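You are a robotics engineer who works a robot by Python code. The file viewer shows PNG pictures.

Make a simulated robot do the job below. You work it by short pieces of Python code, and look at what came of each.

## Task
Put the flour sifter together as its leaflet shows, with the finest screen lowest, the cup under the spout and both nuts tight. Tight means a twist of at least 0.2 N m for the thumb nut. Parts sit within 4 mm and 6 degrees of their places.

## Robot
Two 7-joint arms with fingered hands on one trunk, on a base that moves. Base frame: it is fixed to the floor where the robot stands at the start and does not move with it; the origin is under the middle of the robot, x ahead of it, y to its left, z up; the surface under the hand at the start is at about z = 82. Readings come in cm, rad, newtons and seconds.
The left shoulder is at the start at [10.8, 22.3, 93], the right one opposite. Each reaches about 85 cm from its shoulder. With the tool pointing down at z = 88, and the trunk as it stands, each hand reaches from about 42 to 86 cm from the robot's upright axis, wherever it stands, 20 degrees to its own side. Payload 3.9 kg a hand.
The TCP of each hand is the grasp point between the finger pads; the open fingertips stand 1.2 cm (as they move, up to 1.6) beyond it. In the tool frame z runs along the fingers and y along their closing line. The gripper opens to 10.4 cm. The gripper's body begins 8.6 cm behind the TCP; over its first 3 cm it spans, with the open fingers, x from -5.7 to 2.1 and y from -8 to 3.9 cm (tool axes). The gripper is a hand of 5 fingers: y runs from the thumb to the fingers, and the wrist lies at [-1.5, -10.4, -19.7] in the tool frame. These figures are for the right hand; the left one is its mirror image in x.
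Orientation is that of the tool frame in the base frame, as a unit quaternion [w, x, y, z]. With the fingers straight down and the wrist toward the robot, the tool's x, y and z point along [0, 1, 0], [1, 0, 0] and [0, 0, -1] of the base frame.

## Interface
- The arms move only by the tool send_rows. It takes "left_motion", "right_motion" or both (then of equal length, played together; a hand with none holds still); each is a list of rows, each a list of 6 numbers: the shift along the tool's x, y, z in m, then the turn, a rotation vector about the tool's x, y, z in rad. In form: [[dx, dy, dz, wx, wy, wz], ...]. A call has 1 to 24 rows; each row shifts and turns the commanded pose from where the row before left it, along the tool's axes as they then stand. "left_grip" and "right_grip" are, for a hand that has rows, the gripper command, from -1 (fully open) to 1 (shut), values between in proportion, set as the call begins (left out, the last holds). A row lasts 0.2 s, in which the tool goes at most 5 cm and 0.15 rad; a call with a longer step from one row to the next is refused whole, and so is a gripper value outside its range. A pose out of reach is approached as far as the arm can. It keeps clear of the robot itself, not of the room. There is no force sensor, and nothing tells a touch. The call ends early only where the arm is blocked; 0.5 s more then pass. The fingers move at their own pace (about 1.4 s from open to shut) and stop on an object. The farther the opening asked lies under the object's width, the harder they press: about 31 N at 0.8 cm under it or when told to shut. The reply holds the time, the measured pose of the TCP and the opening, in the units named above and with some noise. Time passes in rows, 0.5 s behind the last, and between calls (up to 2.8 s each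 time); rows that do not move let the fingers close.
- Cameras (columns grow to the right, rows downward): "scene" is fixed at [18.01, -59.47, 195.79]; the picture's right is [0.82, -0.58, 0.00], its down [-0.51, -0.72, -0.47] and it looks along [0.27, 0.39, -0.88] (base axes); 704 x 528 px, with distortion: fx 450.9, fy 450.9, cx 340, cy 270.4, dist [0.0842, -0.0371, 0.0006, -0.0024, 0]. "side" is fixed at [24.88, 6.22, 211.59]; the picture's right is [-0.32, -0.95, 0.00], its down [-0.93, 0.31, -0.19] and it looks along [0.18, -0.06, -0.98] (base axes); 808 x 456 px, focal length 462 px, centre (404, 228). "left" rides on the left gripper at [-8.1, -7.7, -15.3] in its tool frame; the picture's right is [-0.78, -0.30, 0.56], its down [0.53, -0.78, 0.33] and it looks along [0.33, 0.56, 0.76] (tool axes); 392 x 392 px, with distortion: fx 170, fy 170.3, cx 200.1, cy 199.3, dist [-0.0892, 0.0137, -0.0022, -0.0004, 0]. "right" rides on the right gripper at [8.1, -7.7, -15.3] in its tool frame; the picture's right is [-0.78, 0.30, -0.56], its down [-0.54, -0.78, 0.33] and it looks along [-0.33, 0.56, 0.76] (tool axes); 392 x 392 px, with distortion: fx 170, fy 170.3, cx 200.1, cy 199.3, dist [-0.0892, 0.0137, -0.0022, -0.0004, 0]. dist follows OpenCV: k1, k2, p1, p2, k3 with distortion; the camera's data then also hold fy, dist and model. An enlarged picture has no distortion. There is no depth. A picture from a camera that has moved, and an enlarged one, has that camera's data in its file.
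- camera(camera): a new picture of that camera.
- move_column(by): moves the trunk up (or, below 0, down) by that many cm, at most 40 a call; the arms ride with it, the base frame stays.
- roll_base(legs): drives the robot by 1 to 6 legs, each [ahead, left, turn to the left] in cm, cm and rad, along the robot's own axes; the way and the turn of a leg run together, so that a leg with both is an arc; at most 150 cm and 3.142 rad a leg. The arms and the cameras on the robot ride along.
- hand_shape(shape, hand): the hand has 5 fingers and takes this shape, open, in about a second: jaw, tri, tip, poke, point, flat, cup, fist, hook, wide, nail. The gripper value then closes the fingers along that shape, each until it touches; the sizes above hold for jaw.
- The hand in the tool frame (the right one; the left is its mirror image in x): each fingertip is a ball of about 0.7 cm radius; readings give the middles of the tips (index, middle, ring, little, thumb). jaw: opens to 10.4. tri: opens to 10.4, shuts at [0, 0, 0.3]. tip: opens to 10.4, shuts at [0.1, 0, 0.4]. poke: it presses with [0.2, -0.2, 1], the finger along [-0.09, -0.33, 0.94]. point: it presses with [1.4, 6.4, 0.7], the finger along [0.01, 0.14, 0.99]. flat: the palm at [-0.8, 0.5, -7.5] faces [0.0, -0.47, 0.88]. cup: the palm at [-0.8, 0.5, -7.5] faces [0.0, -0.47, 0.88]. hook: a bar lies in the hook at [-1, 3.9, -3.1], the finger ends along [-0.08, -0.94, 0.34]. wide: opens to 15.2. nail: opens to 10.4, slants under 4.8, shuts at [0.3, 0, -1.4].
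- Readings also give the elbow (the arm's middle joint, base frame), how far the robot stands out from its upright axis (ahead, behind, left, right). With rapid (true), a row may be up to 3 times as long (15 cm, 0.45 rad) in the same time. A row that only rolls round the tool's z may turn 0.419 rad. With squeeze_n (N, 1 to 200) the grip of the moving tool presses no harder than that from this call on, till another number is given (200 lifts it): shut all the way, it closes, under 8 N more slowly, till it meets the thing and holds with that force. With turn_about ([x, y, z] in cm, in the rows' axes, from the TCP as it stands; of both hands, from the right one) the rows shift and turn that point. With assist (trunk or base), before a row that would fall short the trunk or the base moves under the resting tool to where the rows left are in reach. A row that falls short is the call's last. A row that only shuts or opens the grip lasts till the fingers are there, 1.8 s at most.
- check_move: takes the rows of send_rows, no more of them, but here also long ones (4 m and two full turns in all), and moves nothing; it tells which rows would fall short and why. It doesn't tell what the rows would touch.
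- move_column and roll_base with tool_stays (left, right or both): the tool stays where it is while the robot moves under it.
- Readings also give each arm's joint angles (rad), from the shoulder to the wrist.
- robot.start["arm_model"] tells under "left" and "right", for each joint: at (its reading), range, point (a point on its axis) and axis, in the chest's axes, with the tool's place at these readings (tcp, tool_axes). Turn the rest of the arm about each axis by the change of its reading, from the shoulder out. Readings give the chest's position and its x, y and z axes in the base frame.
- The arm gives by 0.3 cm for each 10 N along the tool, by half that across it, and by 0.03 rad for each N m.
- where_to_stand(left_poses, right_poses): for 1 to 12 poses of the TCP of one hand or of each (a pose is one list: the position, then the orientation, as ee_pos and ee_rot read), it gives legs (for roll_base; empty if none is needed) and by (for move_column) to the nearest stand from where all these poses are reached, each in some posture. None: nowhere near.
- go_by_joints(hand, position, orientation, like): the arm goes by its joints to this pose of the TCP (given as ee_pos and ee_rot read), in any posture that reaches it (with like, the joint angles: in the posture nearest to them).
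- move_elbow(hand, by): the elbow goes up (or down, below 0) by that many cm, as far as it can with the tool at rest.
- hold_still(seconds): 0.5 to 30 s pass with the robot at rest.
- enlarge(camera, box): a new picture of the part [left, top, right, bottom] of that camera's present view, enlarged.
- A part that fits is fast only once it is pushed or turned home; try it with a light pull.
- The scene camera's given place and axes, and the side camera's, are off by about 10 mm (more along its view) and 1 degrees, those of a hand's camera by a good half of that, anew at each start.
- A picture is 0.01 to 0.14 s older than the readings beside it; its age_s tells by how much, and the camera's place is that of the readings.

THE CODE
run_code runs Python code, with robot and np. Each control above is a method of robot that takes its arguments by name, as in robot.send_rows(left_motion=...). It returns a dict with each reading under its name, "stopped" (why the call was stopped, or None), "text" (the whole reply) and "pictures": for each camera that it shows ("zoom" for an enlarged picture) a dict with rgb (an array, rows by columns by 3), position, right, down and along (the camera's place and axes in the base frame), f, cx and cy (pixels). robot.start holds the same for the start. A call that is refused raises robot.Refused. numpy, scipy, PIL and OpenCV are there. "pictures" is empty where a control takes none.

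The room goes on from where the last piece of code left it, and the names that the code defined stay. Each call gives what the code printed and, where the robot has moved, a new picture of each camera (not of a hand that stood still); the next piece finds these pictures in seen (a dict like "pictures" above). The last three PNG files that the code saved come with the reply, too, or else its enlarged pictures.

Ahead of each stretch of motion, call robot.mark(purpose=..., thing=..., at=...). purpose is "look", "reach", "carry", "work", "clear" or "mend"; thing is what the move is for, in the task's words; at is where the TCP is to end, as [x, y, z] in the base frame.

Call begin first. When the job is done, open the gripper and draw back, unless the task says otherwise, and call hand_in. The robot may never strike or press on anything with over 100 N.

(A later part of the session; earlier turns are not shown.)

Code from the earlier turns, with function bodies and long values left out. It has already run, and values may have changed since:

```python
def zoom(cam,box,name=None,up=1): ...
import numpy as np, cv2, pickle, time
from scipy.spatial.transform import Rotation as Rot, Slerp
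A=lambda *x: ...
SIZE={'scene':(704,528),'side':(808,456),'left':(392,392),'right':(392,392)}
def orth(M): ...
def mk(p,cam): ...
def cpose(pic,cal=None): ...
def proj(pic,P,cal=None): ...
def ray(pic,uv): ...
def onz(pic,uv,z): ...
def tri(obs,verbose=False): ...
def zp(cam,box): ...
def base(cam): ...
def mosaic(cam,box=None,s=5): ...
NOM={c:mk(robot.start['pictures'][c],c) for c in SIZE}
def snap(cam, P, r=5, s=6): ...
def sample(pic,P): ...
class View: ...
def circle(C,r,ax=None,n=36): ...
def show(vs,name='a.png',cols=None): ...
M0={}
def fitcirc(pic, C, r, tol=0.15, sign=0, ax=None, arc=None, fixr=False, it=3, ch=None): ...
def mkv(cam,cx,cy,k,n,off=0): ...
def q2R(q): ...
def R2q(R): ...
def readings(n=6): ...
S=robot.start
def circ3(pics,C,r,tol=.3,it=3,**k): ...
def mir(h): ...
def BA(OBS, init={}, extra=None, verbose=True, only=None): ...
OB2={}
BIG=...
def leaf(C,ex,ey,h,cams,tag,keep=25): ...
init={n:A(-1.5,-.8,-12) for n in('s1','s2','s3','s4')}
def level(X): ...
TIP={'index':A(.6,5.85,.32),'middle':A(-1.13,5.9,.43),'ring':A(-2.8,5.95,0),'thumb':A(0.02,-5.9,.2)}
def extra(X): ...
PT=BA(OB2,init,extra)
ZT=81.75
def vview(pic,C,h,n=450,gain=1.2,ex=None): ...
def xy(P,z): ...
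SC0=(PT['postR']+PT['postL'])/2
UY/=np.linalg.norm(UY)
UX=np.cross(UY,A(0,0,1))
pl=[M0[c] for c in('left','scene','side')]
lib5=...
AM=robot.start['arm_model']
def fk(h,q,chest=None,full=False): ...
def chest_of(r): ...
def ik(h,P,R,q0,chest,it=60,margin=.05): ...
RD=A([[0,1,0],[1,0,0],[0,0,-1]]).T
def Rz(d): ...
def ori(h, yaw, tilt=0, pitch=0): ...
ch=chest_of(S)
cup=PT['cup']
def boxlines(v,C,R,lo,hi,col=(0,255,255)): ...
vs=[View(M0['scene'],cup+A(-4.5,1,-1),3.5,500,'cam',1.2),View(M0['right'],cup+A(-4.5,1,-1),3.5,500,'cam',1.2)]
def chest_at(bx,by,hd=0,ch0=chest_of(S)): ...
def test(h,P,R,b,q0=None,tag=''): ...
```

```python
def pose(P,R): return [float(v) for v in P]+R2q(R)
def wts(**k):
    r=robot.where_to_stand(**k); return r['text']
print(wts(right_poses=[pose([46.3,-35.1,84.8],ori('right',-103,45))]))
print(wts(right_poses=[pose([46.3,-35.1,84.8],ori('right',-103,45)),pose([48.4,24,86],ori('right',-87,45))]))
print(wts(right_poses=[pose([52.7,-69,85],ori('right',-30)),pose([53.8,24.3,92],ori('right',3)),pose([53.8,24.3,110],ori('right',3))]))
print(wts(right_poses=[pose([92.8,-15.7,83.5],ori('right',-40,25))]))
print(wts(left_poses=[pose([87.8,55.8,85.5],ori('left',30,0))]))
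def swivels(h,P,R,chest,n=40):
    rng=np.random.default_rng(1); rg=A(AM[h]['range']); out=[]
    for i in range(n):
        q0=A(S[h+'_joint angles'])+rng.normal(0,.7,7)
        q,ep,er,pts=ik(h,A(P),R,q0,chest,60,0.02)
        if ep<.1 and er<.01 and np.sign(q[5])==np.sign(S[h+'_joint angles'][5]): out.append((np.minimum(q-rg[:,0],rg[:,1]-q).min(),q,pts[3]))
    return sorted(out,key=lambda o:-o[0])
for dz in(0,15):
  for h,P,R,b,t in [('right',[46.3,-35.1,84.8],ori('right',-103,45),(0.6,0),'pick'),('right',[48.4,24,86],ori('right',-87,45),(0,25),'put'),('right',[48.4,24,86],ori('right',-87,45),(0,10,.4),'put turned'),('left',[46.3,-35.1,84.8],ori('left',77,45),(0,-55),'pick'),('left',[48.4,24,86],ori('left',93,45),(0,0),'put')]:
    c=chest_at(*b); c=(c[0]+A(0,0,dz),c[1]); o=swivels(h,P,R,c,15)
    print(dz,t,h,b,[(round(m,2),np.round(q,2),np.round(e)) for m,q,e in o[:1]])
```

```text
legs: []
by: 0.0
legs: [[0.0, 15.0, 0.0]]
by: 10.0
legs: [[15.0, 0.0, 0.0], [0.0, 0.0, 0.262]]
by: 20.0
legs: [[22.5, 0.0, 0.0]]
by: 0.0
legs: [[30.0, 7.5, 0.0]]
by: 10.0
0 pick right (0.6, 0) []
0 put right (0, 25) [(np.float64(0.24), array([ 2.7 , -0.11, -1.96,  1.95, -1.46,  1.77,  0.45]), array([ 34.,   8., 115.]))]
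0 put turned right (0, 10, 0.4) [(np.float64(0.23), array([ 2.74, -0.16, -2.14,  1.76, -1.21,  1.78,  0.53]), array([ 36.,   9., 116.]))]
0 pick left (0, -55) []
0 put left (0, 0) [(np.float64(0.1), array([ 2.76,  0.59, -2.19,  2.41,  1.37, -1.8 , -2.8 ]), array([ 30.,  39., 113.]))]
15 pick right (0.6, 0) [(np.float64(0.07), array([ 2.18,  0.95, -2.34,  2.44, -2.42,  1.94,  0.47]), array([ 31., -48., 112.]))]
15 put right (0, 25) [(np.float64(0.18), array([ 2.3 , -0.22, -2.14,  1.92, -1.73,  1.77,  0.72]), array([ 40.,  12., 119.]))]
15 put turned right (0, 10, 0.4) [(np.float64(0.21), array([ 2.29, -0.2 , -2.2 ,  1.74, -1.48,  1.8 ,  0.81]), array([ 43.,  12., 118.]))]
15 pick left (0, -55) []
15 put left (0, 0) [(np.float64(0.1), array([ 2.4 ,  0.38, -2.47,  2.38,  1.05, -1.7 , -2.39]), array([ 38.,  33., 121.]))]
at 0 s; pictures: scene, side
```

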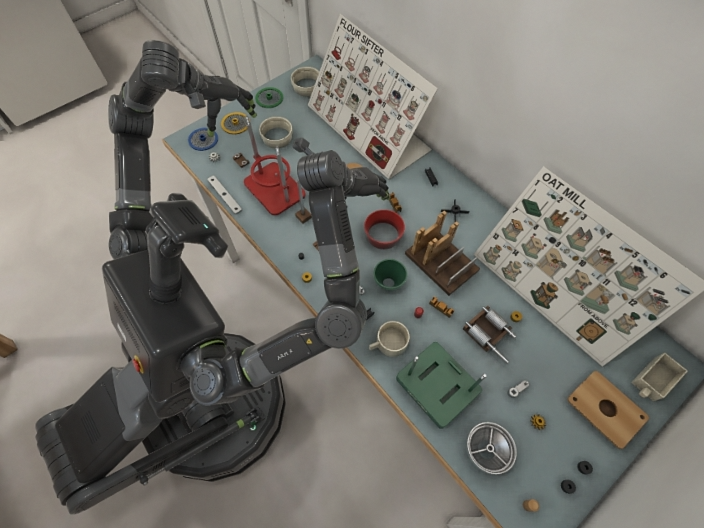

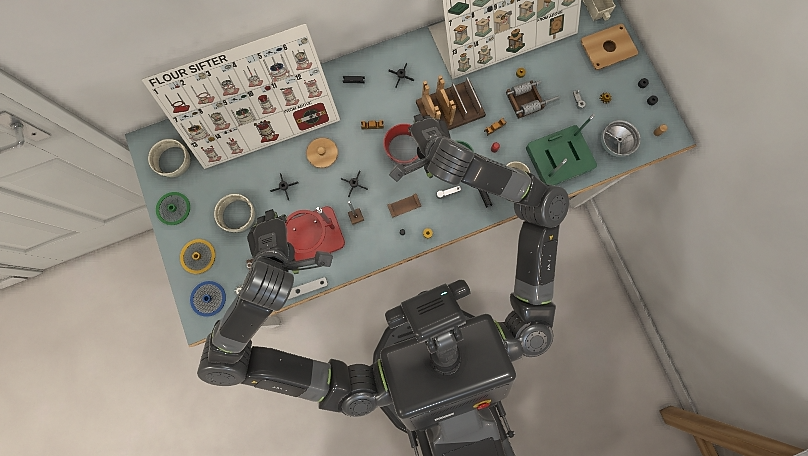

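```python
lib6 = r'''
if 'ST' not in globals():
    ST={'r':robot.start}; CMD={h:(A(robot.start[h+'_ee_pos']),q2R(robot.start[h+'_ee_rot'])) for h in('left','right')}
def meas(h,r=None):
    r=r or ST['r']; return A(r[h+'_ee_pos']),q2R(r[h+'_ee_rot'])
def took(r,reset=()):
    ST['r']=r
    for h in reset: CMD[h]=meas(h)
    if r['stopped']: print('STOPPED',r['stopped'])
    return r
def rep(hs=('left','right'),tips=False):
    r=ST['r']
    for h in hs:
        p,R=meas(h); print(h,p,'err',np.round(p-CMD[h][0],2),np.round(Rot.from_matrix(R@CMD[h][1].T).as_rotvec()*1000,1),'w',r[h+'_width'],'q',np.round(r[h+'_joint angles'],2),'elbow',np.round(r[h+'_elbow']))
        if tips: print('  tips',r[h+'_fingertips'])
    print('t',r['time'],'base',r['robot x, y, heading'],'chest',r['chest position'])
def path(h,W,v=3.6,w=.13,ease=True,blend=3.0,start=None,vend=None):
    # W: list of (P,R or None); a smooth path through them; gives the poses of the rows
    P=[(start or CMD[h])[0]];R=[(start or CMD[h])[1]]
    for p,r in W: P.append(A(p) if p is not None else P[-1]); R.append(r if r is not None else R[-1])
    ln=[max(np.linalg.norm(P[i+1]-P[i]),Rot.from_matrix(R[i].T@R[i+1]).magnitude()*v/w,1e-6) for i in range(len(P)-1)]
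    s=np.r_[0,np.cumsum(ln)]; N=max(200,int(s[-1]*20)); g=np.linspace(0,s[-1],N)
    PP=np.stack([np.interp(g,s,A(P)[:,k]) for k in range(3)],1); Q=Slerp(s,Rot.from_matrix(A(R)))(g).as_quat()
    for i in range(1,N):
        if Q[i]@Q[i-1]<0: Q[i]*=-1
    if len(P)>2 and blend>0:
        m=min(int(blend/(g[1]-g[0])),N//2-1)
        if m>0:
            def sm(X):
                E=np.vstack([2*X[0]-X[m:0:-1],X,2*X[-1]-X[-2:-m-2:-1]]); k=np.hanning(2*m+3)[1:-1]; k/=k.sum()
                return np.stack([np.convolve(E[:,j],k,'valid') for j in range(X.shape[1])],1)
            PP=sm(PP); Q=sm(Q)
    n=int(np.ceil(s[-1]/v))
    if ease: 
        n=max(2,n+2); sp=np.minimum(1,np.minimum((np.arange(n)+.8)/2.4,(n-np.arange(n)-.4)/2.8))
    else: sp=np.ones(max(n,1))
    u=np.cumsum(sp)/sp.sum()*s[-1]
    return [(A([np.interp(x,g,PP[:,k]) for k in range(3)]),Rot.from_quat([np.interp(x,g,Q[:,k]) for k in range(4)]).as_matrix()) for x in u]
def rows(poses,start):
    p,R=start; out=[]
    for P,T in poses:
        out.append([float(x) for x in np.r_[R.T@(P-p)/100,Rot.from_matrix(R.T@T).as_rotvec()]]); p,R=P,T
    return out
def play(left=None,right=None,lg=None,rg=None,check=False,**k):
    D={h:list(x) for h,x in(('left',left),('right',right)) if x}
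    n=max(len(x) for x in D.values())
    for h in D: D[h]+=[D[h][-1]]*(n-len(D[h]))
    if check:
        idx=sorted(set(np.linspace(0,n-1,min(n,24)).round().astype(int)))
        return robot.check_move(**{h+'_motion':rows([D[h][i] for i in idx],CMD[h]) for h in D})['text']
    nc=int(np.ceil(n/24)); cut=np.linspace(0,n,nc+1).round().astype(int)
    for a,b in zip(cut[:-1],cut[1:]):
        kw={h+'_motion':rows(D[h][a:b],CMD[h]) for h in D}
        if a==0:
            if lg is not None: kw['left_grip']=float(lg)
            if rg is not None: kw['right_grip']=float(rg)
        r=robot.send_rows(**kw,**k); took(r)
        for h in D: CMD[h]=D[h][b-1]
        bad=r['stopped'] or any(np.linalg.norm(meas(h)[0]-CMD[h][0])>1.0 for h in D)
        if bad:
            print('OFF PATH',r['text']); 
            for h in D: CMD[h]=meas(h)
            raise RuntimeError('stopped')
    return r
def go(h,W,g=None,sq=None,check=False,**k):
    kw={h:path(h,W,**k),h[0]+'g':g}
    if sq is not None: kw['squeeze_n']=sq
    return play(check=check,**kw)
def grip(h,g,sq=None):
    kw={h:[CMD[h]],h[0]+'g':g}
    if sq is not None: kw['squeeze_n']=sq
    return play(**kw)
def G(w,full=10.4): return float(np.clip(1-2*w/full,-1,1))
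def mark(p,t,at): robot.mark(purpose=p,thing=t,at=[round(float(x),1) for x in at])
'''
open('lib6.py','w').write(lib6); exec(lib6)
mark('reach','cup',[46.3,-35.1,84.8])
r=took(robot.move_column(by=18),('left','right')); print(r['text'])
```

```text
time: 2.8
left_ee_pos: [46.83, 25.03, 130.8]
left_ee_rot: [-0.001, 0.707, 0.708, -0.001]
left_width: 10.39
left_shape: jaw
left_fingertips: [[-0.58, 5.81, 0.34], [1.11, 5.91, 0.44], [2.75, 5.99, -0.04], [4.29, 5.73, -1.92], [-0.03, -5.9, 0.14]]
left_joint angles: [2.136, 0.698, -1.012, 1.447, 1.382, -2.011, 0.675]
left_elbow: [25.79, 41.75, 127.2]
right_ee_pos: [59.44, -9.89, 125.85]
right_ee_rot: [0.001, 0.707, 0.707, -0.001]
right_width: 10.35
right_shape: jaw
right_fingertips: [[0.61, 5.7, 0.27], [-1.18, 5.89, 0.44], [-2.9, 5.86, 0.04], [-4.41, 5.74, -1.97], [0.04, -5.86, 0.25]]
right_joint angles: [2.152, 0.29, -1.361, 1.026, -1.772, 1.648, -2.428]
right_elbow: [30.75, -30.09, 129.8]
trunk travel left (down, up): [-25.5, 13.6]
robot x, y, heading: [0.59, -0.03, -0.001]
stands out: [67.1, 39.1, 50.1, 37.1]
chest position: [-0.66, 0.1, 113.76]
chest axes: [[0.9974, -0.0001, -0.0717], [0.0, 1.0, -0.0008], [0.0717, 0.0008, 0.9974]]
at 3 s; pictures: scene, right, left, side
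```

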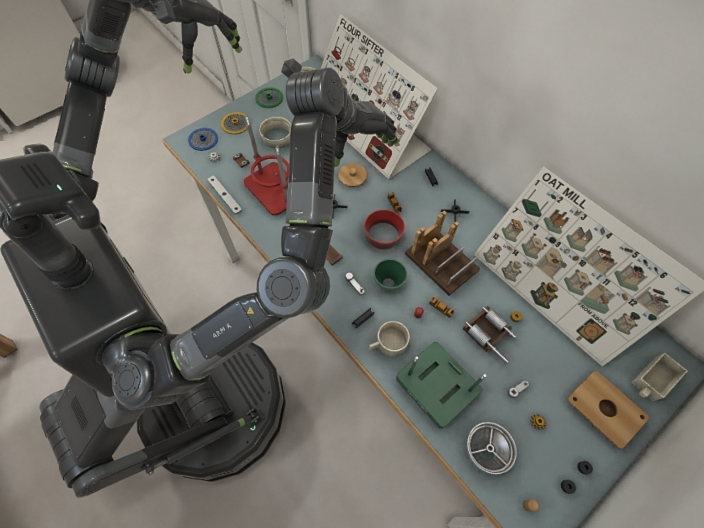

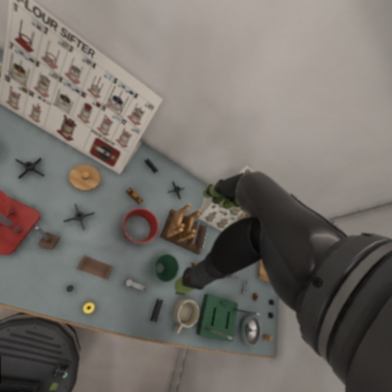

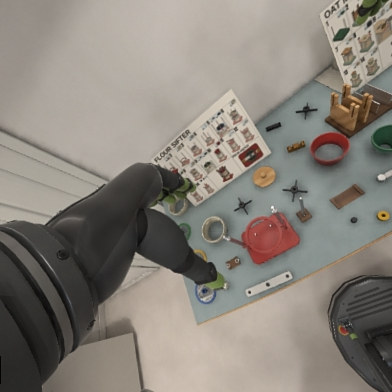

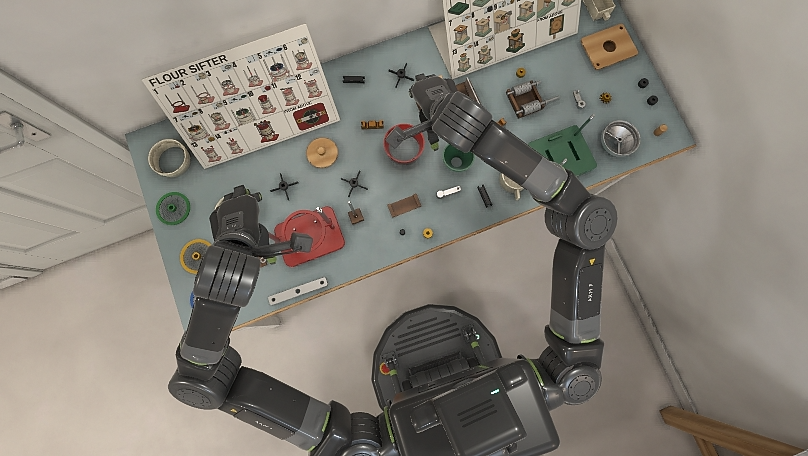

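```python
lib7 = r'''
def frame(h): 
    p,R=meas(h); return p,R*mir(h)
def screws(h,cams=('scene','side'),n=300):
    fp,fr=frame(h); out=[]
    X=A([fp+fr@PT[s] for s in('s1','s2','s3','s4')]); C=X.mean(0)
    ex=X[1]-X[0]; ex/=np.linalg.norm(ex); ey=X[2]-X[0]; ey-=ex*(ey@ex); ey/=np.linalg.norm(ey)
    nrm=fr@A(0,.6,-.8)
    for c in cams:
        d=cpose(NOM[c])[0]-C; d/=np.linalg.norm(d)
        if d@nrm<.35: continue
        pic=snap(c,C,3); v=View(pic,C,2.5,n,(ex,ey),1.5)
        g=cv2.cvtColor(v.raw,cv2.COLOR_RGB2GRAY).astype(np.float32); s=v.k*.05
        rsp=(cv2.GaussianBlur(g,(0,0),s*2.2)-cv2.GaussianBlur(g,(0,0),s))
        o={}
        for nm,x in zip(('s1','s2','s3','s4'),X):
            u=v.uv(x); m=int(.22*v.k); a,b=int(u[0])-m,int(u[1])-m; w=rsp[b:b+2*m,a:a+2*m]; j,i=np.unravel_index(w.argmax(),w.shape)
            uv=A(a+i+.5,b+j+.5); o[nm]=(v.obs(uv)+(.04,(fp,fr)),w.max(),(uv-u)/v.k); v.mark(v.P(uv))
        out.append((v,o))
    return out
def chest_at(bx,by,hd=0):
    r=ST['r']; c=chest_of(r); b=r['robot x, y, heading']; Rb=Rz(np.degrees(hd-b[2]))
    return A(bx,by,0)+Rb@(c[0]-A(b[0],b[1],0)),Rb@c[1]
def best(h,P,R,b=None,n=12,q0=None):
    ch=chest_at(*b) if b is not None else chest_of(ST['r'])
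    rng=np.random.default_rng(1); rg=A(AM[h]['range']); out=[]; q0=A(q0 if q0 is not None else ST['r'][h+'_joint angles'])
    for i in range(n):
        q,ep,er,pts=ik(h,A(P),R,q0+rng.normal(0,.6,7)*(i>0),ch,50,0.02)
        if ep<.1 and er<.01 and np.sign(q[5])==np.sign(q0[5]): out.append((round(float(np.minimum(q-rg[:,0],rg[:,1]-q).min()),2),np.round(q,2),np.round(pts[3])))
    return sorted(out,key=lambda o:-o[0])[0] if out else None
'''
open('lib7.py','w').write(lib7); exec(lib7)
SW=screws('left')+screws('right'); show([v for v,o in SW],'a.png')
for v,o in SW: print({k:(round(float(x[1]),1),np.round(x[2],2)) for k,x in o.items()})
for b in [(0.6,0),(5,10),(5,15),(5,20),(10,20),(15,10)]:
    print(b)
    print('  pick',best('right',[46.3,-35.1,84.8],ori('right',-103,45),b))
    print('  put',best('right',[48.4,24,86],ori('right',-87,45),b))
    print('  fun',best('right',[52.7,-69,85],ori('right',-35),b))
```

```text
{'s1': (20.0, array([-0.11, -0.11])), 's2': (18.7, array([-0.1 , -0.07])), 's3': (16.6, array([-0.11, -0.09])), 's4': (15.2, array([-0.1, -0.1]))}
{'s1': (24.9, array([-0.05, -0.12])), 's2': (24.1, array([-0.02, -0.11])), 's3': (25.0, array([-0.01, -0.1 ])), 's4': (27.8, array([-0.02, -0.17]))}
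(0.6, 0)
  pick (0.25, array([ 1.77,  0.82, -2.32,  2.1 , -2.47,  1.75,  0.42]), array([ 27., -45., 115.]))
  put None
  fun (0.25, array([ 1.61,  1.2 , -1.89,  0.87, -1.59,  0.68, -2.75]), array([ 17., -52., 112.]))
(5, 10)
  pick (0.09, array([ 1.65,  1.27, -2.19,  2.2 , -2.77,  1.65,  0.13]), array([ 19., -43., 112.]))
  put None
  fun None
(5, 15)
  pick (0.14, array([-0.92,  1.96,  0.25,  2.13, -2.72,  1.4 ,  0.28]), array([ 19., -37., 119.]))
  put (0.03, array([ 1.6 , -0.37, -2.02,  1.43, -2.05,  1.97,  0.46]), array([ 37.,   6., 112.]))
  fun None
(5, 20)
  pick (0.05, array([-0.84,  1.73,  0.26,  2.04, -2.81,  1.32,  0.04]), array([ 13., -34., 116.]))
  put (0.11, array([ 1.74, -0.29, -2.13,  1.62, -1.92,  1.86,  0.59]), array([ 38.,   9., 116.]))
  fun None
(10, 20)
  pick (0.02, array([-0.55,  2.02, -0.31,  2.17, -2.84,  1.23,  0.45]), array([ 22., -32., 123.]))
  put (0.04, array([ 1.7 , -0.31, -2.08,  1.74, -1.9 ,  1.97,  0.72]), array([ 43.,  10., 114.]))
  fun None
(15, 10)
  pick (0.02, array([-0.89,  2.01,  0.01,  2.47, -2.84,  1.65,  0.58]), array([ 30., -42., 120.]))
  put None
  fun None
at 3 s; pictures: a.png
```

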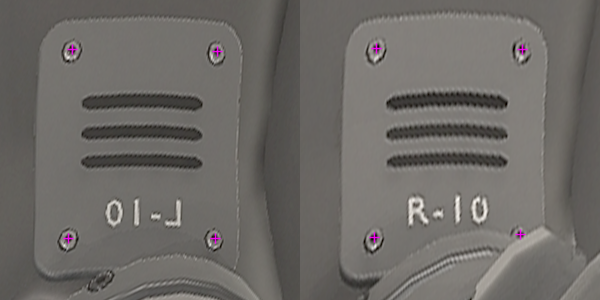

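```python
for v,o in SW:
    for k,x in o.items(): OB2[k].append(x[0])
r=took(robot.hand_shape(shape='tri',hand='right')); rep(['right'],True)
p,R=meas('right')
show([View(snap('scene',p+A(0,0,5),10,4),p+A(0,0,5),10,600,'cam',1.5),View(snap('right',p+A(0,0,3),7,3),p+A(0,0,3),9,600,'cam',1.5),View(snap('left',p+A(0,0,5),9,6),p+A(0,0,5),10,600,'cam',1.5)],'a.png')
```

```text
right [ 59.34  -9.9  126.01] err [-0.1  -0.01  0.16] [ 0.  -2.8 -1.4] w 10.22 q [ 2.15  0.29 -1.36  1.03 -1.77  1.65 -2.43] elbow [ 31. -30. 130.]
  tips [[0.87, 5.75, 0.3], [-0.9, 5.9, 0.45], [-2.52, -0.65, -4.94], [-3.74, -1.01, -5.55], [0.04, -5.86, 0.25]]
t 3.7 base [0.59, -0.03, -0.001] chest [-0.78, 0.07, 113.92]
at 4 s; pictures: scene, side, a.png
```

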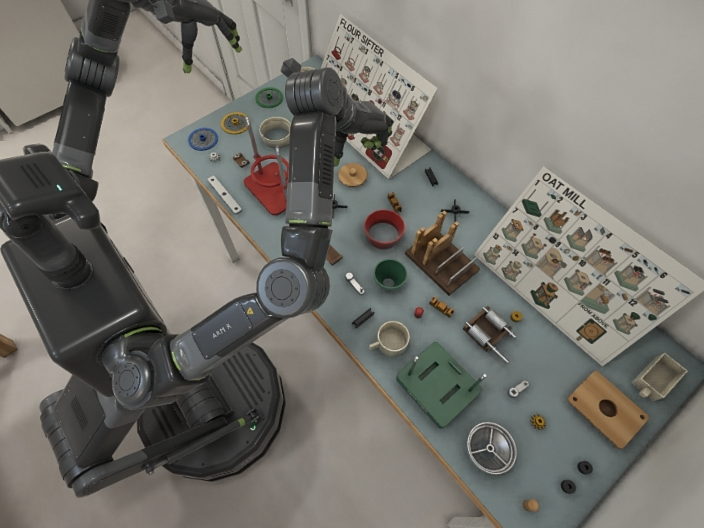

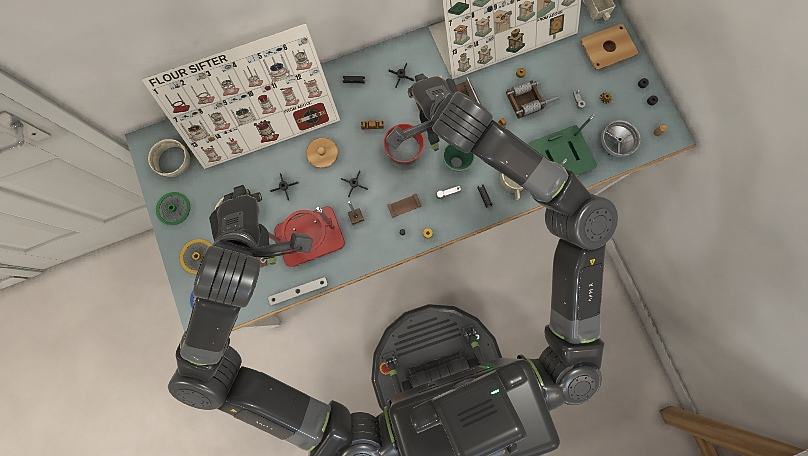

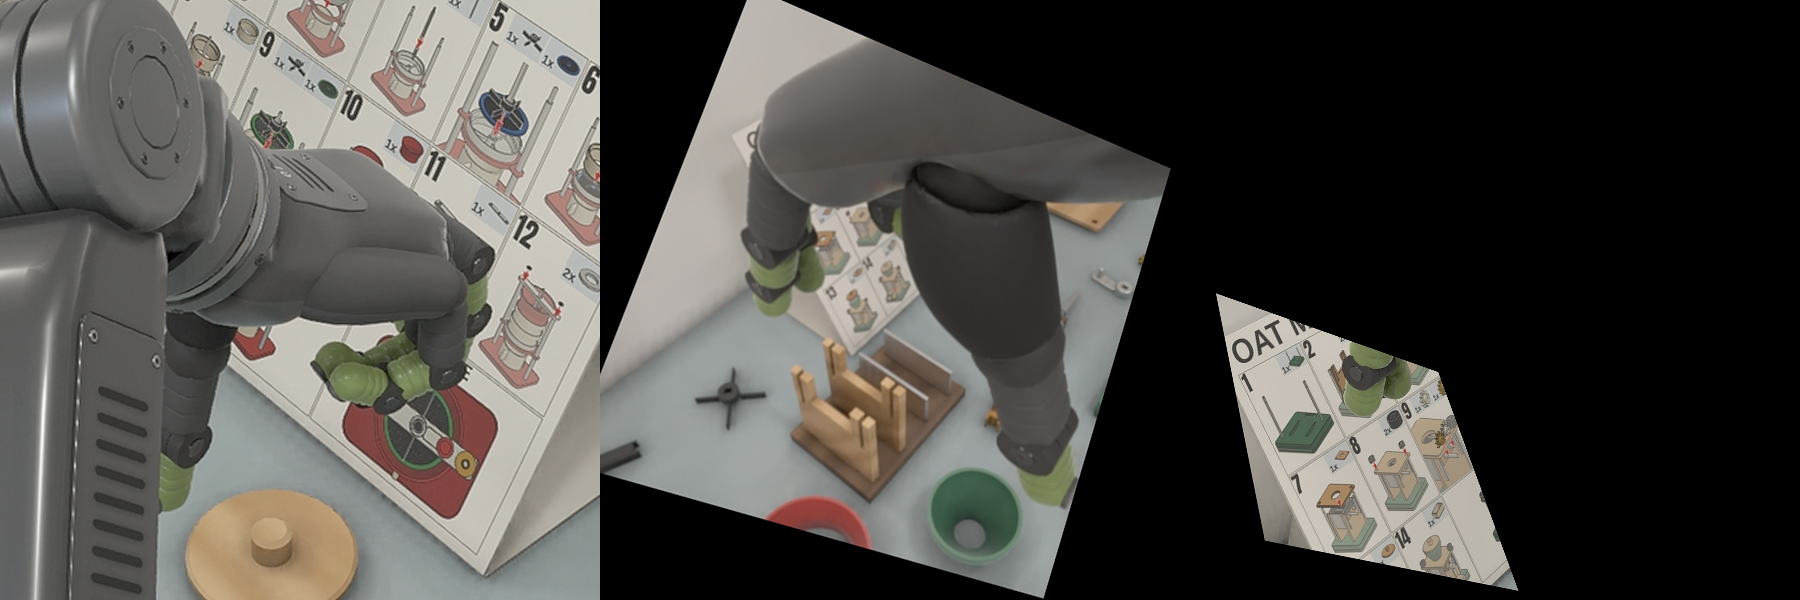

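```python
CMD['right']=meas('right')
cupyaw=-13.2
Rc=ori('right',cupyaw-90,47); Pc=xy(cup,ZT+3.3)+Rz(cupyaw)@A(-5.75,0,0)
pre=Pc-Rc[:,2]*5
print(Pc,pre)
W=[(A(48,-26,103),ori('right',-70,32)),(pre,Rc)]
print(go('right',W+[(Pc,Rc)],check=True))
```

```text
[ 45.995 -34.99   85.05 ] [ 42.435 -34.155  88.46 ]
every row is in reach
right fingertips at the last pose, as now bent (base frame): [[45.3, -40.8, 85.5], [44.1, -40.7, 84.1], [40.7, -33.1, 86.7], [39.5, -32.5, 86.3], [47.3, -29.3, 84.9]]
at 4 s; pictures: scene, side
```

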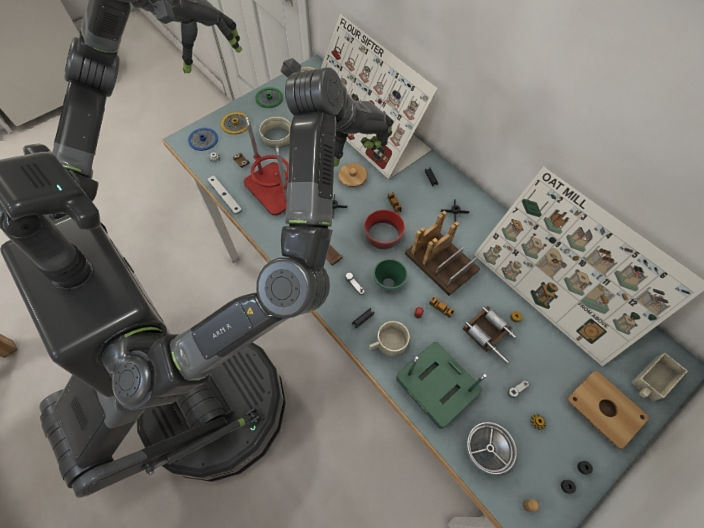

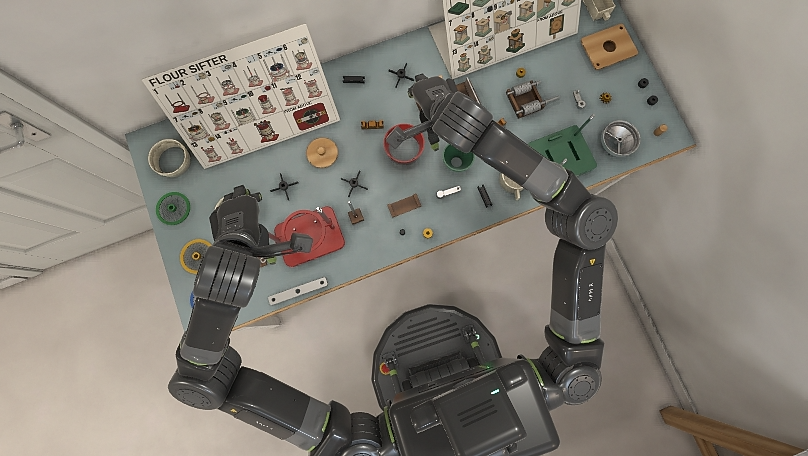

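```python
mark('reach','cup',Pc)
go('right',W,g=G(3.4)); rep(['right'],True)
pr=snap('right',[Pc,cup],5,3)
vs=[View(pr,Pc+A(2,0,0),7,600,'cam',1.2),View(snap('scene',Pc,9,5),Pc+A(0,0,2),9,600,'cam',1.2)]
for v in vs:
    boxlines(v,xy(cup,ZT),Rz(cupyaw),(-6.55,-.4,1.75),(-4,.4,4.2)); v.circ(cup,4)
print(fitcirc(pr,cup,4,.2),cup)
show(vs,'a.png')
```

```text
right [ 42.13 -34.16  88.5 ] err [-0.31 -0.01  0.04] [1.8 2.7 5.9] w 3.35 q [ 1.64  0.95 -2.08  2.31 -2.56  1.99  0.36] elbow [ 23. -48. 113.]
  tips [[0.9, 2.41, 0.38], [-0.84, 2.38, 0.44], [-2.53, -0.74, -5.52], [-3.55, -0.75, -6.17], [0.08, -2.58, 0.27]]
t 8.5 base [0.59, -0.03, -0.001] chest [-0.79, 0.07, 113.99]
(array([ 51.37 , -36.159,  86.576]), np.float64(3.9592126285322427), 0.009974434575309627, 1.0) [ 51.593 -36.303  86.576]
at 9 s; pictures: scene, right, side, a.png
```

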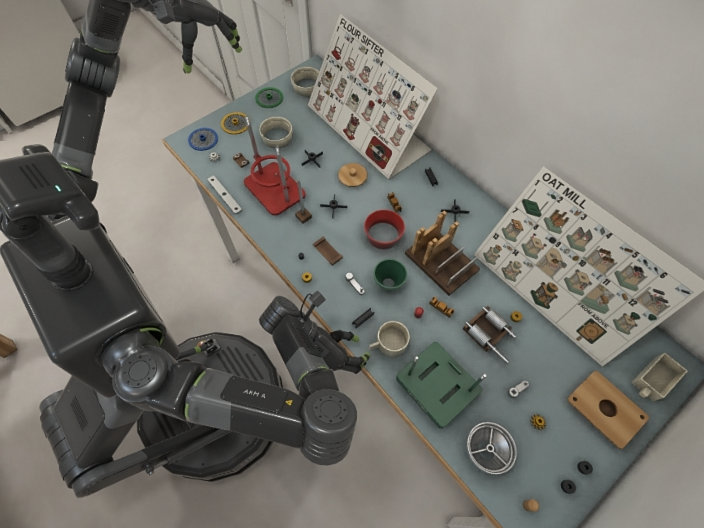

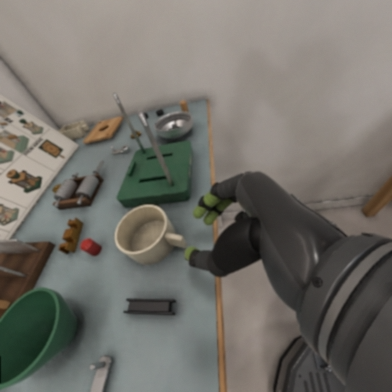

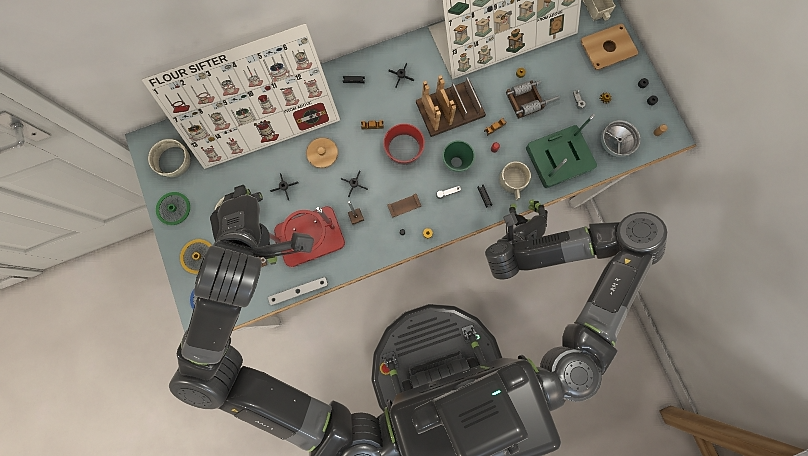

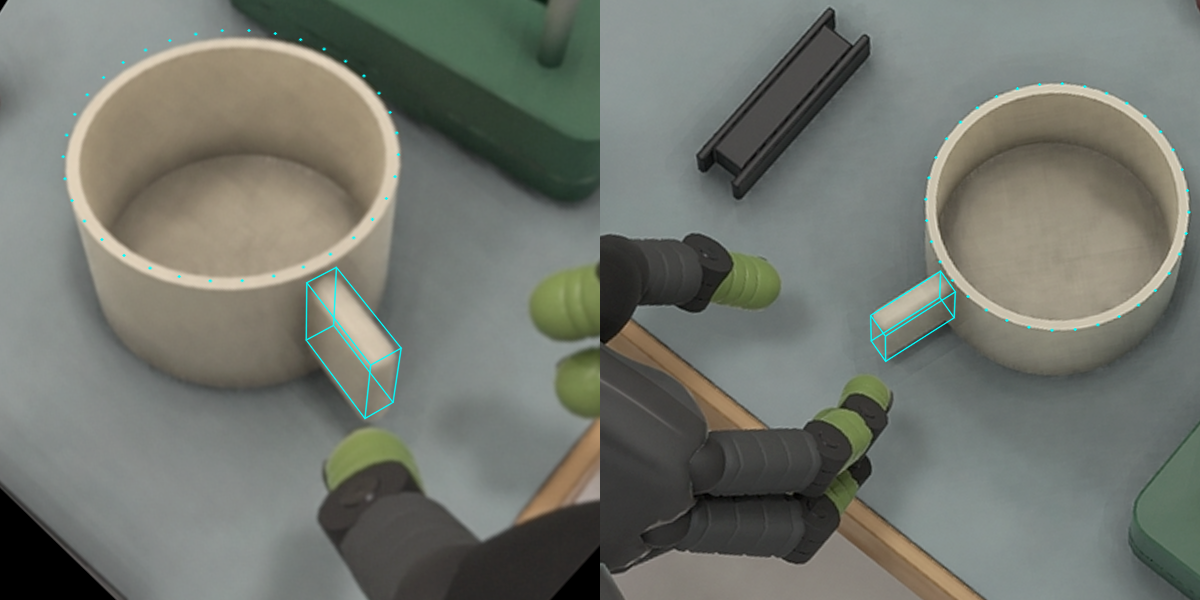

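```python
lib8 = r'''
RAD={'blue':1.0,'yellow':1.0,'green':1.0,'barM':.7,'barR':.58,'barL':.58,'padA':1.25,'padB':1.25,'padC':1.25,'postR':.3,'postL':.3,'shaft':.21,'nut1':.51,'nut2':.51,'funnel':.8,'crank':1.01,'washR':.8,'washL':.8,'knob':.7,'bh1':.48,'bh2':.48,'gp1':.3,'cap':.61,'cup':4.0,'hopper':5.775,'ring1':5.28,'ring2':5.28,'funR':5.285,'stR':5.78,'blueR':3.98,'yellowR':3.98,'greenR':3.98}
def inview(b,P,m=8):
    p,R=cpose(b); q=(A(P)-p)@R
    if q[2]<3 or np.hypot(q[0],q[1])/q[2]>1.75: return False
    uv=proj(b,P); W,H=SIZE[b['cam']]; return m<uv[0]<W-m and m<uv[1]<H-m
def observe(cam,names,tol=.3,n=150):
    b=base(cam); out={}; vs=[]; key=(cam,ST['r']['time'])
    for nm in names:
        if not inview(b,PT[nm]): continue
        r=RAD[nm]; pic=snap(cam,PT[nm],r+.5,6 if r<2 else 3)
        if cam in('left','right'): pic['key']=key
        # coarse search for the ring of edges, then a fine fit
        U=circle(A(0,0,0),1,None,48); bestc=None
        g=np.arange(-tol,tol+.01,.05); off=A([[a,c,0] for a in g for c in g])
        Pn=PT[nm]+off[:,None,:]; d=np.linalg.norm(sample(pic,Pn+U*(r+.04)).astype(float)-sample(pic,Pn+U*(r-.04)),axis=2); sc=np.sqrt(d).mean(1)
        try: C,rr,rms,inl=fitcirc(pic,PT[nm]+off[sc.argmax()],r,.07)
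        except Exception as e: continue
        out[nm]=(pic,proj(pic,C),.02 if inl>.8 else .04,C,rr,inl)
        v=View(pic,PT[nm],r*1.2+.35,n,'top',1.3).circ(C,rr,dots=12); cv2.putText(v.img,'%s %.2f %.1f'%(nm[:6],rr,inl),(2,10),0,.35,(255,255,0),1); cv2.putText(v.img,'%.2f %.2f'%tuple((C-PT[nm])[:2]),(2,n-4),0,.35,(255,255,0),1); vs.append(v)
    return out,vs
def addobs(out,skip=()):
    for nm,o in out.items():
        if nm not in skip: OB2.setdefault(nm,[]).append(o[:3])
def addscrews(SW,thr=.25,skip=()):
    for v,o in SW:
        md=np.median([x[2] for x in o.values()],0)
        for k,x in o.items():
            if x[1]>7 and np.linalg.norm(x[2]-md)<.07 and k not in skip: OB2[k].append(x[0])
'''
open('lib8.py','w').write(lib8); exec(lib8)
for n in ['ring1','ring2','hopper','funR','stR']:
    C,r,cs=BIG[n]; C=A(C)+A(-.3,0,.45)
    C={'ring1':A(66.2,42.0,85.95),'ring2':A(87.75,55.85,85.95),'hopper':A(70.3,-9.3,86.8),'funR':A(52.74,-69.12,86.15),'stR':A(53.75,24.3,91.0)}[n]
    C,r,rs,o=circ3([M0[c] for c in cs],C,RAD[n],.14); print(n,C,r,rs); OB2[n]=[(p,uv,.02) for p,uv in o]; PT[n]=C
o1,v1=observe('right',['cup','knob','nut2','funnel','funR','gp1','crank','padC','bh1','bh2','hopper'],.6)
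o2,v2=observe('side',['cup','postL','shaft','washR','washL','hopper']); o3,v3=observe('scene',['shaft','padA','padB'])
o4,v4=observe('left',['postL','postR','stR','shaft','blue','padA','padB','padC','nut1','barM','barL','barR','hopper','ring1','washR','washL','knob','cap'])
SW=screws('right',n=150)
show(v1+v2+v3+v4+[v for v,o in SW],'a.png',12)
for v,o in SW: print({k:(round(float(x[1]),1),np.round(x[2],2)) for k,x in o.items()})
```

```text
ring1 [66.111 42.047 85.913] 5.288 [(np.float64(5.285), 0.71), (np.float64(5.288), 0.96), (np.float64(5.29), 0.93)]
ring2 [87.758 55.989 85.849] 5.283 [(np.float64(5.275), 0.79), (np.float64(5.291), 0.96)]
hopper [70.393 -9.238 86.837] 5.7844999999999995 [(np.float64(5.784), 0.98), (np.float64(5.783), 1.0), (np.float64(5.785), 1.0), (np.float64(5.791), 0.71)]
funR [ 52.748 -69.127  86.121] 5.292 [(np.float64(5.293), 1.0), (np.float64(5.291), 1.0)]
stR [53.734 24.285 91.051] 5.783 [(np.float64(5.783), 0.86), (np.float64(5.777), 0.84), (np.float64(5.784), 0.58)]
{'s1': (6.6, array([-0.21, -0.02])), 's2': (13.1, array([-0.08,  0.18])), 's3': (5.5, array([-0.21, -0.08])), 's4': (2.4, array([-0.21,  0.16]))}
{'s1': (6.1, array([-0.21,  0.05])), 's2': (0.4, array([-0.22, -0.08])), 's3': (2.0, array([-0.21, -0.14])), 's4': (0.5, array([ 0.  , -0.06]))}
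at 9 s; pictures: a.png
```

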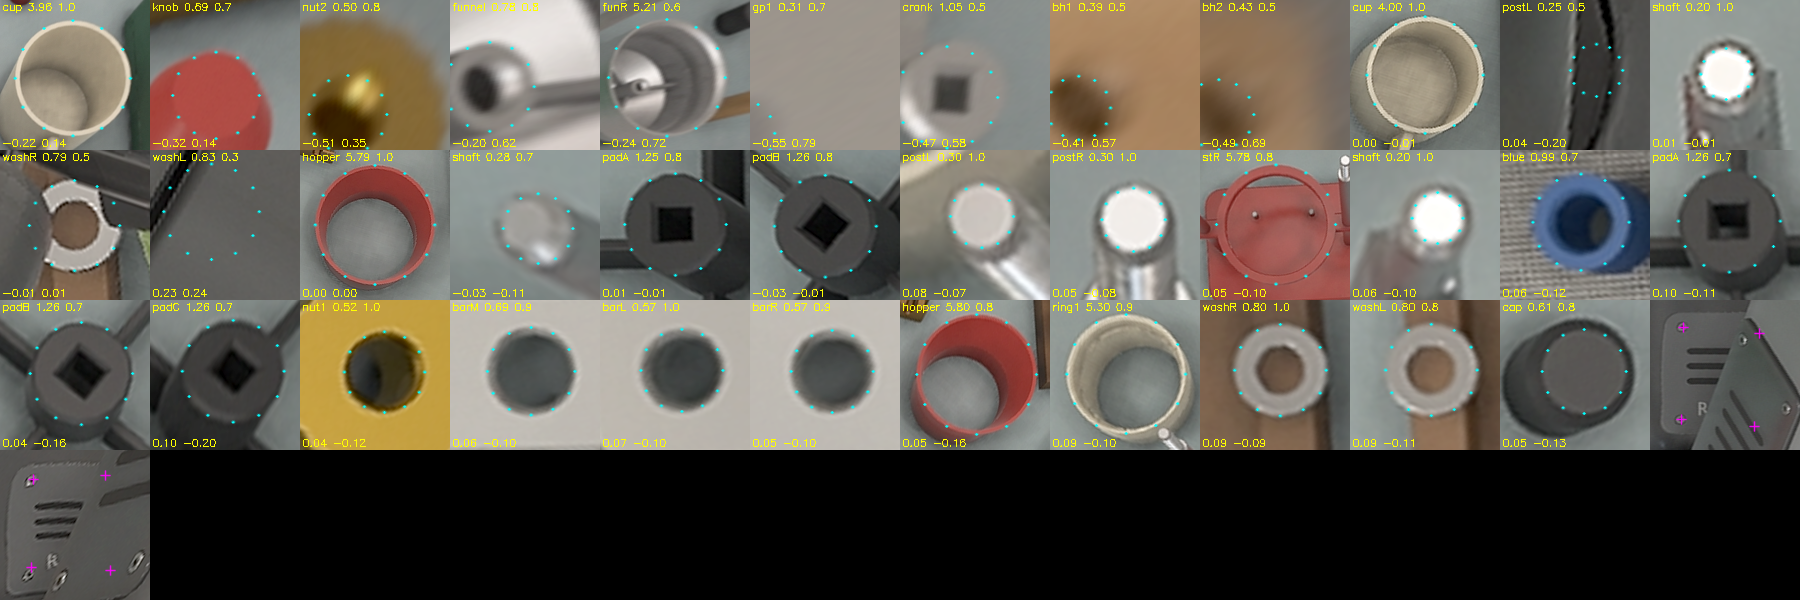

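```python
addobs(o1,('gp1','bh1','bh2','nut2','funnel','crank')); addobs(o2,('postL','washR','washL')); addobs(o3,('shaft',)); addobs(o4)
fp,fr=frame('right'); X=A([fp+fr@PT[s] for s in('s1','s2','s3','s4')])
vs=[View(v.pic,v.C,2.5,400,(v.ex,v.ey),1.5).mark(X) for v,o in SW]
for nm in('crank','funnel','nut2'): vs.append(View(o1[nm][0],PT[nm],2,400,'top',1.3).mark(PT[nm]))
VS=vs; show(vs,'a.png')
```

```text
at 9 s; pictures: a.png
```

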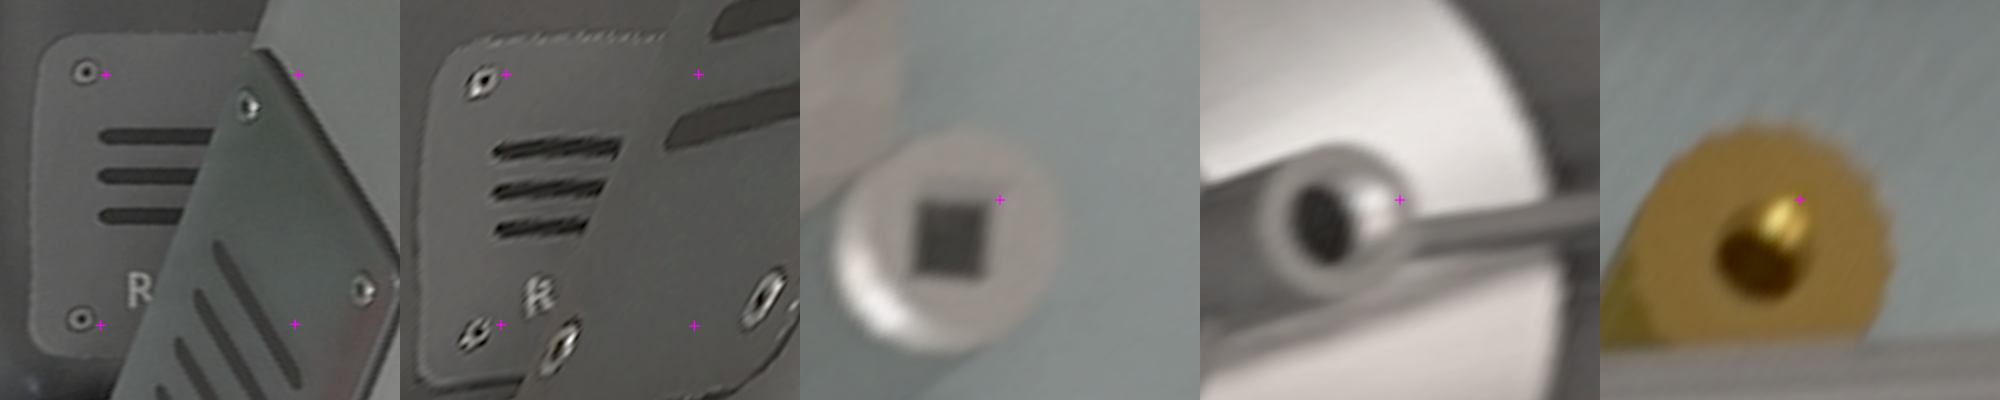

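```python
for i,d in enumerate([{'s1':(85,72),'s3':(81,319)},{'s1':(483-400,81),'s3':(475-400,334)}]):
    for n,uv in d.items(): OB2[n].append(VS[i].obs(uv)+(.05,(fp,fr)))
OB2['crank'].append(VS[2].obs((152,240))+(.04,)); OB2['funnel'].append(VS[3].obs((139,220))+(.04,)); OB2['nut2'].append(VS[4].obs((165,247))+(.04,))
def extra(X):
    r=level(X)
    for n in TIP: r+=list((X[n]-TIP[n])/.08)
    r+=list((X['funR']-X['funnel'])[:2]/.01)+[(X['ring1'][2]-X['ring2'][2])/.02]
    return r
PT0=dict(PT); PT=BA(OB2,init,extra)
```

```text
scene [0.88 0.71 0.2 ] [-1.9  0.6 22.8] +- [0.1  0.1  0.11] [0.8 0.9 0.6]
side [0.23 0.72 0.26] [-2.3  0.2 -6.2] +- [0.06 0.08 0.11] [0.7 0.6 0.7]
left [ 0.07  0.37 -0.53] [  0.2   6.8 -21.7] +- [0.05 0.05 0.06] [1.1 1.1 0.9]
right [-0.08 -0.12 -0.72] [10.1  7.2 11.3] +- [0.05 0.05 0.07] [1.1 1.3 1.1]
rms 0.028 dd [0.015 0.013 0.019] [0.51 0.35 0.33]
blue [45.96 55.93 83.  ] sd [0.07 0.08 0.1 ] miss [0.01 0.01 0.05 0.02]
yellow [58.34 55.9  83.  ] sd [0.08 0.07 0.1 ] miss [0.01 0.01]
green [74.1  59.43 82.99] sd [0.1  0.07 0.1 ] miss [0.   0.02]
barM [40.12 31.62 82.52] sd [0.05 0.05 0.09] miss [0.   0.01 0.   0.  ]
barR [40.28 24.62 82.52] sd [0.04 0.04 0.08] miss [0.   0.   0.   0.01]
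barL [39.96 38.61 82.52] sd [0.05 0.06 0.09] miss [0.01 0.01 0.  ]
padA [70.15 27.22 83.86] sd [0.07 0.04 0.08] miss [0.01 0.01 0.01 0.02 0.01]
padB [64.72  7.83 83.86] sd [0.06 0.03 0.08] miss [0.03 0.04 0.04 0.02 0.02]
padC [ 92.91 -15.77  83.86] sd [0.09 0.06 0.08] miss [0.02 0.   0.02 0.01 0.01]
postR [ 54.14  17.36 106.17] sd [0.05 0.02 0.08] miss [0.   0.06 0.   0.01]
postL [ 53.45  31.36 106.17] sd [0.06 0.05 0.08] miss [0.   0.12 0.01]
shaft [55.16 10.18 99.44] sd [0.04 0.02 0.08] miss [0.01 0.   0.01 0.01 0.01]
nut1 [44.2  -7.66 83.09] sd [0.04 0.03 0.08] miss [0.01 0.01 0.   0.01]
nut2 [ 82.27 -50.44  83.09] sd [0.06 0.09 0.08] miss [0.02 0.01 0.01]
funnel [ 52.71 -69.18  84.77] sd [0.05 0.09 0.09] miss [0.   0.   0.02]
crank [ 66.85 -63.7   83.33] sd [0.05 0.09 0.1 ] miss [0.01 0.05 0.04]
washR [51.45 38.5  82.72] sd [0.06 0.06 0.09] miss [0.   0.   0.01]
washL [51.2  42.48 82.72] sd [0.06 0.06 0.09] miss [0.01 0.01 0.01]
knob [ 62.11 -34.52  84.81] sd [0.04 0.06 0.08] miss [0.   0.   0.02]
bh1 [ 77.11 -73.19  83.42] sd [0.06 0.11 0.1 ] miss [0. 0.]
bh2 [ 86.26 -84.68  83.42] sd [0.07 0.13 0.1 ] miss [0. 0.]
gp1 [ 58.01 -57.27  98.16] sd [0.07 0.08 0.16] miss [0.  0.1]
cap [46.78 -0.96 83.23] sd [0.04 0.03 0.09] miss [0.01 0.01 0.   0.1  0.01]
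blueR [45.97 55.93 81.99] sd [0.07 0.08 0.1 ] miss [0.02 0.02 0.02]
yellowR [58.34 55.9  82.  ] sd [0.08 0.07 0.1 ] miss [0.01 0.01]
greenR [74.1  59.43 82.  ] sd [0.1  0.07 0.1 ] miss [0.01 0.02]
cup [ 51.58 -36.31  86.42] sd [0.04 0.06 0.09] miss [0.01 0.01 0.   0.  ]
lfBR [84.79  5.97 82.17] sd [0.13 0.06 0.16] miss [0.03 0.03 0.02 0.05]
lfBL [82.71 47.92 82.17] sd [0.14 0.13 0.16] miss [0.04 0.03]
lid [76.67 13.98 84.45] sd [0.18 0.07 0.26] miss [0.03 0.04 0.01]
tc [35.48 64.08 81.46] sd [0.1  0.23 0.3 ] miss [0.05 0.05]
s1 [ -0.1    0.02 -11.38] sd [0.04 0.04 0.06] miss [0.09 0.07 0.02 0.03 0.06 0.03 0.04 0.02]
s2 [ -2.51   0.01 -11.39] sd [0.04 0.05 0.07] miss [0.04 0.07 0.02 0.03 0.06 0.01]
s3 [ -0.09  -2.46 -13.25] sd [0.04 0.04 0.07] miss [0.08 0.06 0.02 0.06 0.01 0.05 0.03]
s4 [ -2.52  -2.47 -13.27] sd [0.04 0.04 0.07] miss [0.05 0.05 0.03 0.02 0.06 0.03]
index [0.6  5.85 0.36] sd [0.05 0.05 0.06] miss [0.02 0.05 0.04]
middle [-1.12  5.85  0.51] sd [0.04 0.05 0.06] miss [0.02 0.03 0.04]
thumb [ 0.05 -5.89  0.22] sd [0.06 0.05 0.07] miss [0.02 0.04 0.05]
ring [-2.82  5.9   0.03] sd [0.06 0.06 0.07] miss [0.03]
ring1 [66.22 42.11 85.77] sd [0.08 0.05 0.09] miss [0.01 0.   0.01 0.  ]
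ring2 [87.9  56.03 85.77] sd [0.11 0.07 0.1 ] miss [0.01 0.  ]
hopper [70.43 -9.24 86.72] sd [0.06 0.04 0.08] miss [0.   0.01 0.01 0.   0.   0.01]
funR [ 52.71 -69.18  85.9 ] sd [0.05 0.09 0.09] miss [0.   0.01 0.03]
stR [53.78 24.33 90.91] sd [0.05 0.04 0.08] miss [0.   0.01 0.   0.01]
at 9 s; pictures: none, as the robot has not moved
```

```python
ZT=81.6; cup=PT['cup']
Pc=xy(cup,ZT+3.3)+Rz(cupyaw)@A(-5.75,0,0)
go('right',[(Pc+A(.1,0,0),Rc)],v=2); rep(['right'],True); print(Pc)
```

```text
right [ 45.87 -35.04  84.86] err [-0.21 -0.04 -0.04] [1.8 2.7 5.9] w 3.35 q [ 1.58  0.9  -2.1   2.13 -2.61  1.86  0.33] elbow [ 24. -47. 111.]
  tips [[0.9, 2.41, 0.38], [-0.84, 2.38, 0.44], [-2.53, -0.74, -5.52], [-3.55, -0.75, -6.17], [0.08, -2.58, 0.27]]
t 9.9 base [0.59, -0.03, -0.001] chest [-0.78, 0.07, 113.99]
[ 45.982 -35.     84.9  ]
at 10 s; pictures: scene, right, side
```

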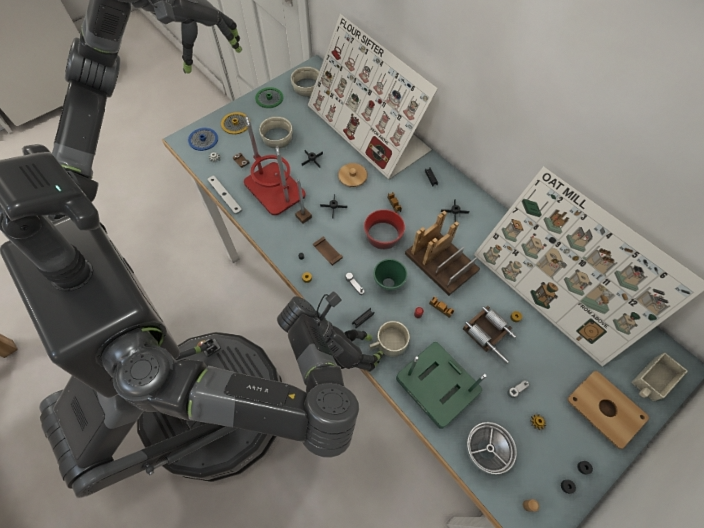

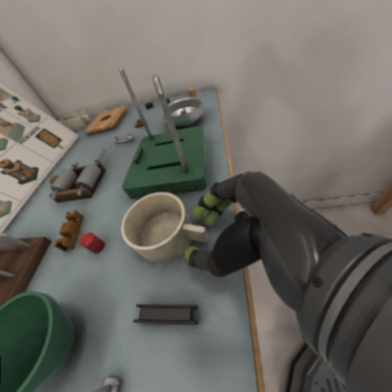

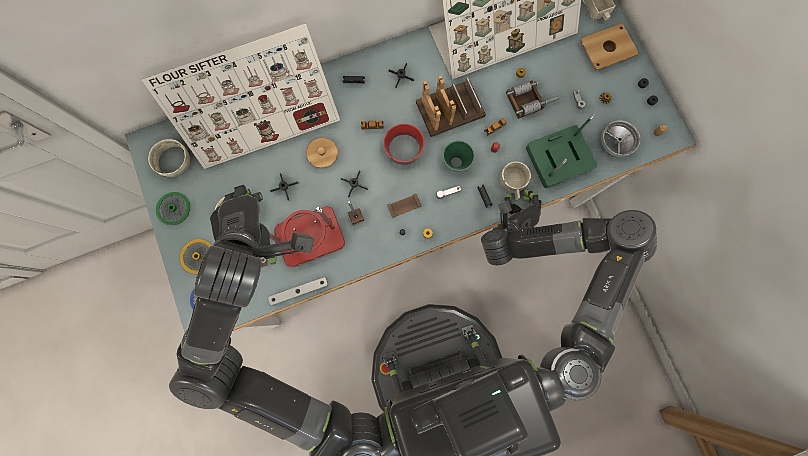

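```python
CMD['right']=meas('right')
grip('right',1,sq=25); rep(['right'],True)
gp=meas('right')
mark('carry','cup',[48,24,86.1])
go('right',[(CMD['right'][0]+A(-.5,0,4),None),(A(36,-22,90),ori('right',-92,47))],v=3); rep(['right'],True)
p,R=meas('right'); cc=p+R@gp[1].T@(cup-gp[0])
pcs=[snap('right',cc,5,3),snap('scene',cc,6),snap('side',cc,6)]
show([View(q,cc,7,450,'cam',1.2).circ(cc,4) for q in pcs],'a.png')
```

```text
right [ 45.88 -35.05  84.83] err [ 0.01 -0.01 -0.03] [ 1.8 -0.2  0.8] w 0.28 q [ 1.58  0.9  -2.1   2.13 -2.61  1.86  0.33] elbow [ 24. -47. 111.]
  tips [[0.87, 0.68, 0.43], [-0.63, 0.74, 0.36], [-2.47, -0.73, -5.78], [-3.62, -0.8, -6.44], [-0.02, -0.99, 0.34]]
t 11.7 base [0.59, -0.03, -0.001] chest [-0.76, 0.07, 113.99]
right [ 35.99 -21.94  90.06] err [-0.01  0.06  0.06] [ -1.5   4.  -11.6] w 0.0 q [ 1.85  0.38 -2.31  2.49 -2.13  2.01  0.93] elbow [ 34. -33. 119.]
  tips [[1.27, 0.54, 0.32], [-0.54, 0.67, 0.26], [-2.52, -0.43, -6.54], [-3.68, -0.63, -7.03], [0.31, -1.15, 0.33]]
t 14.0 base [0.59, -0.03, -0.001] chest [-0.9, 0.07, 114.09]
at 14 s; pictures: scene, right, side, a.png
```

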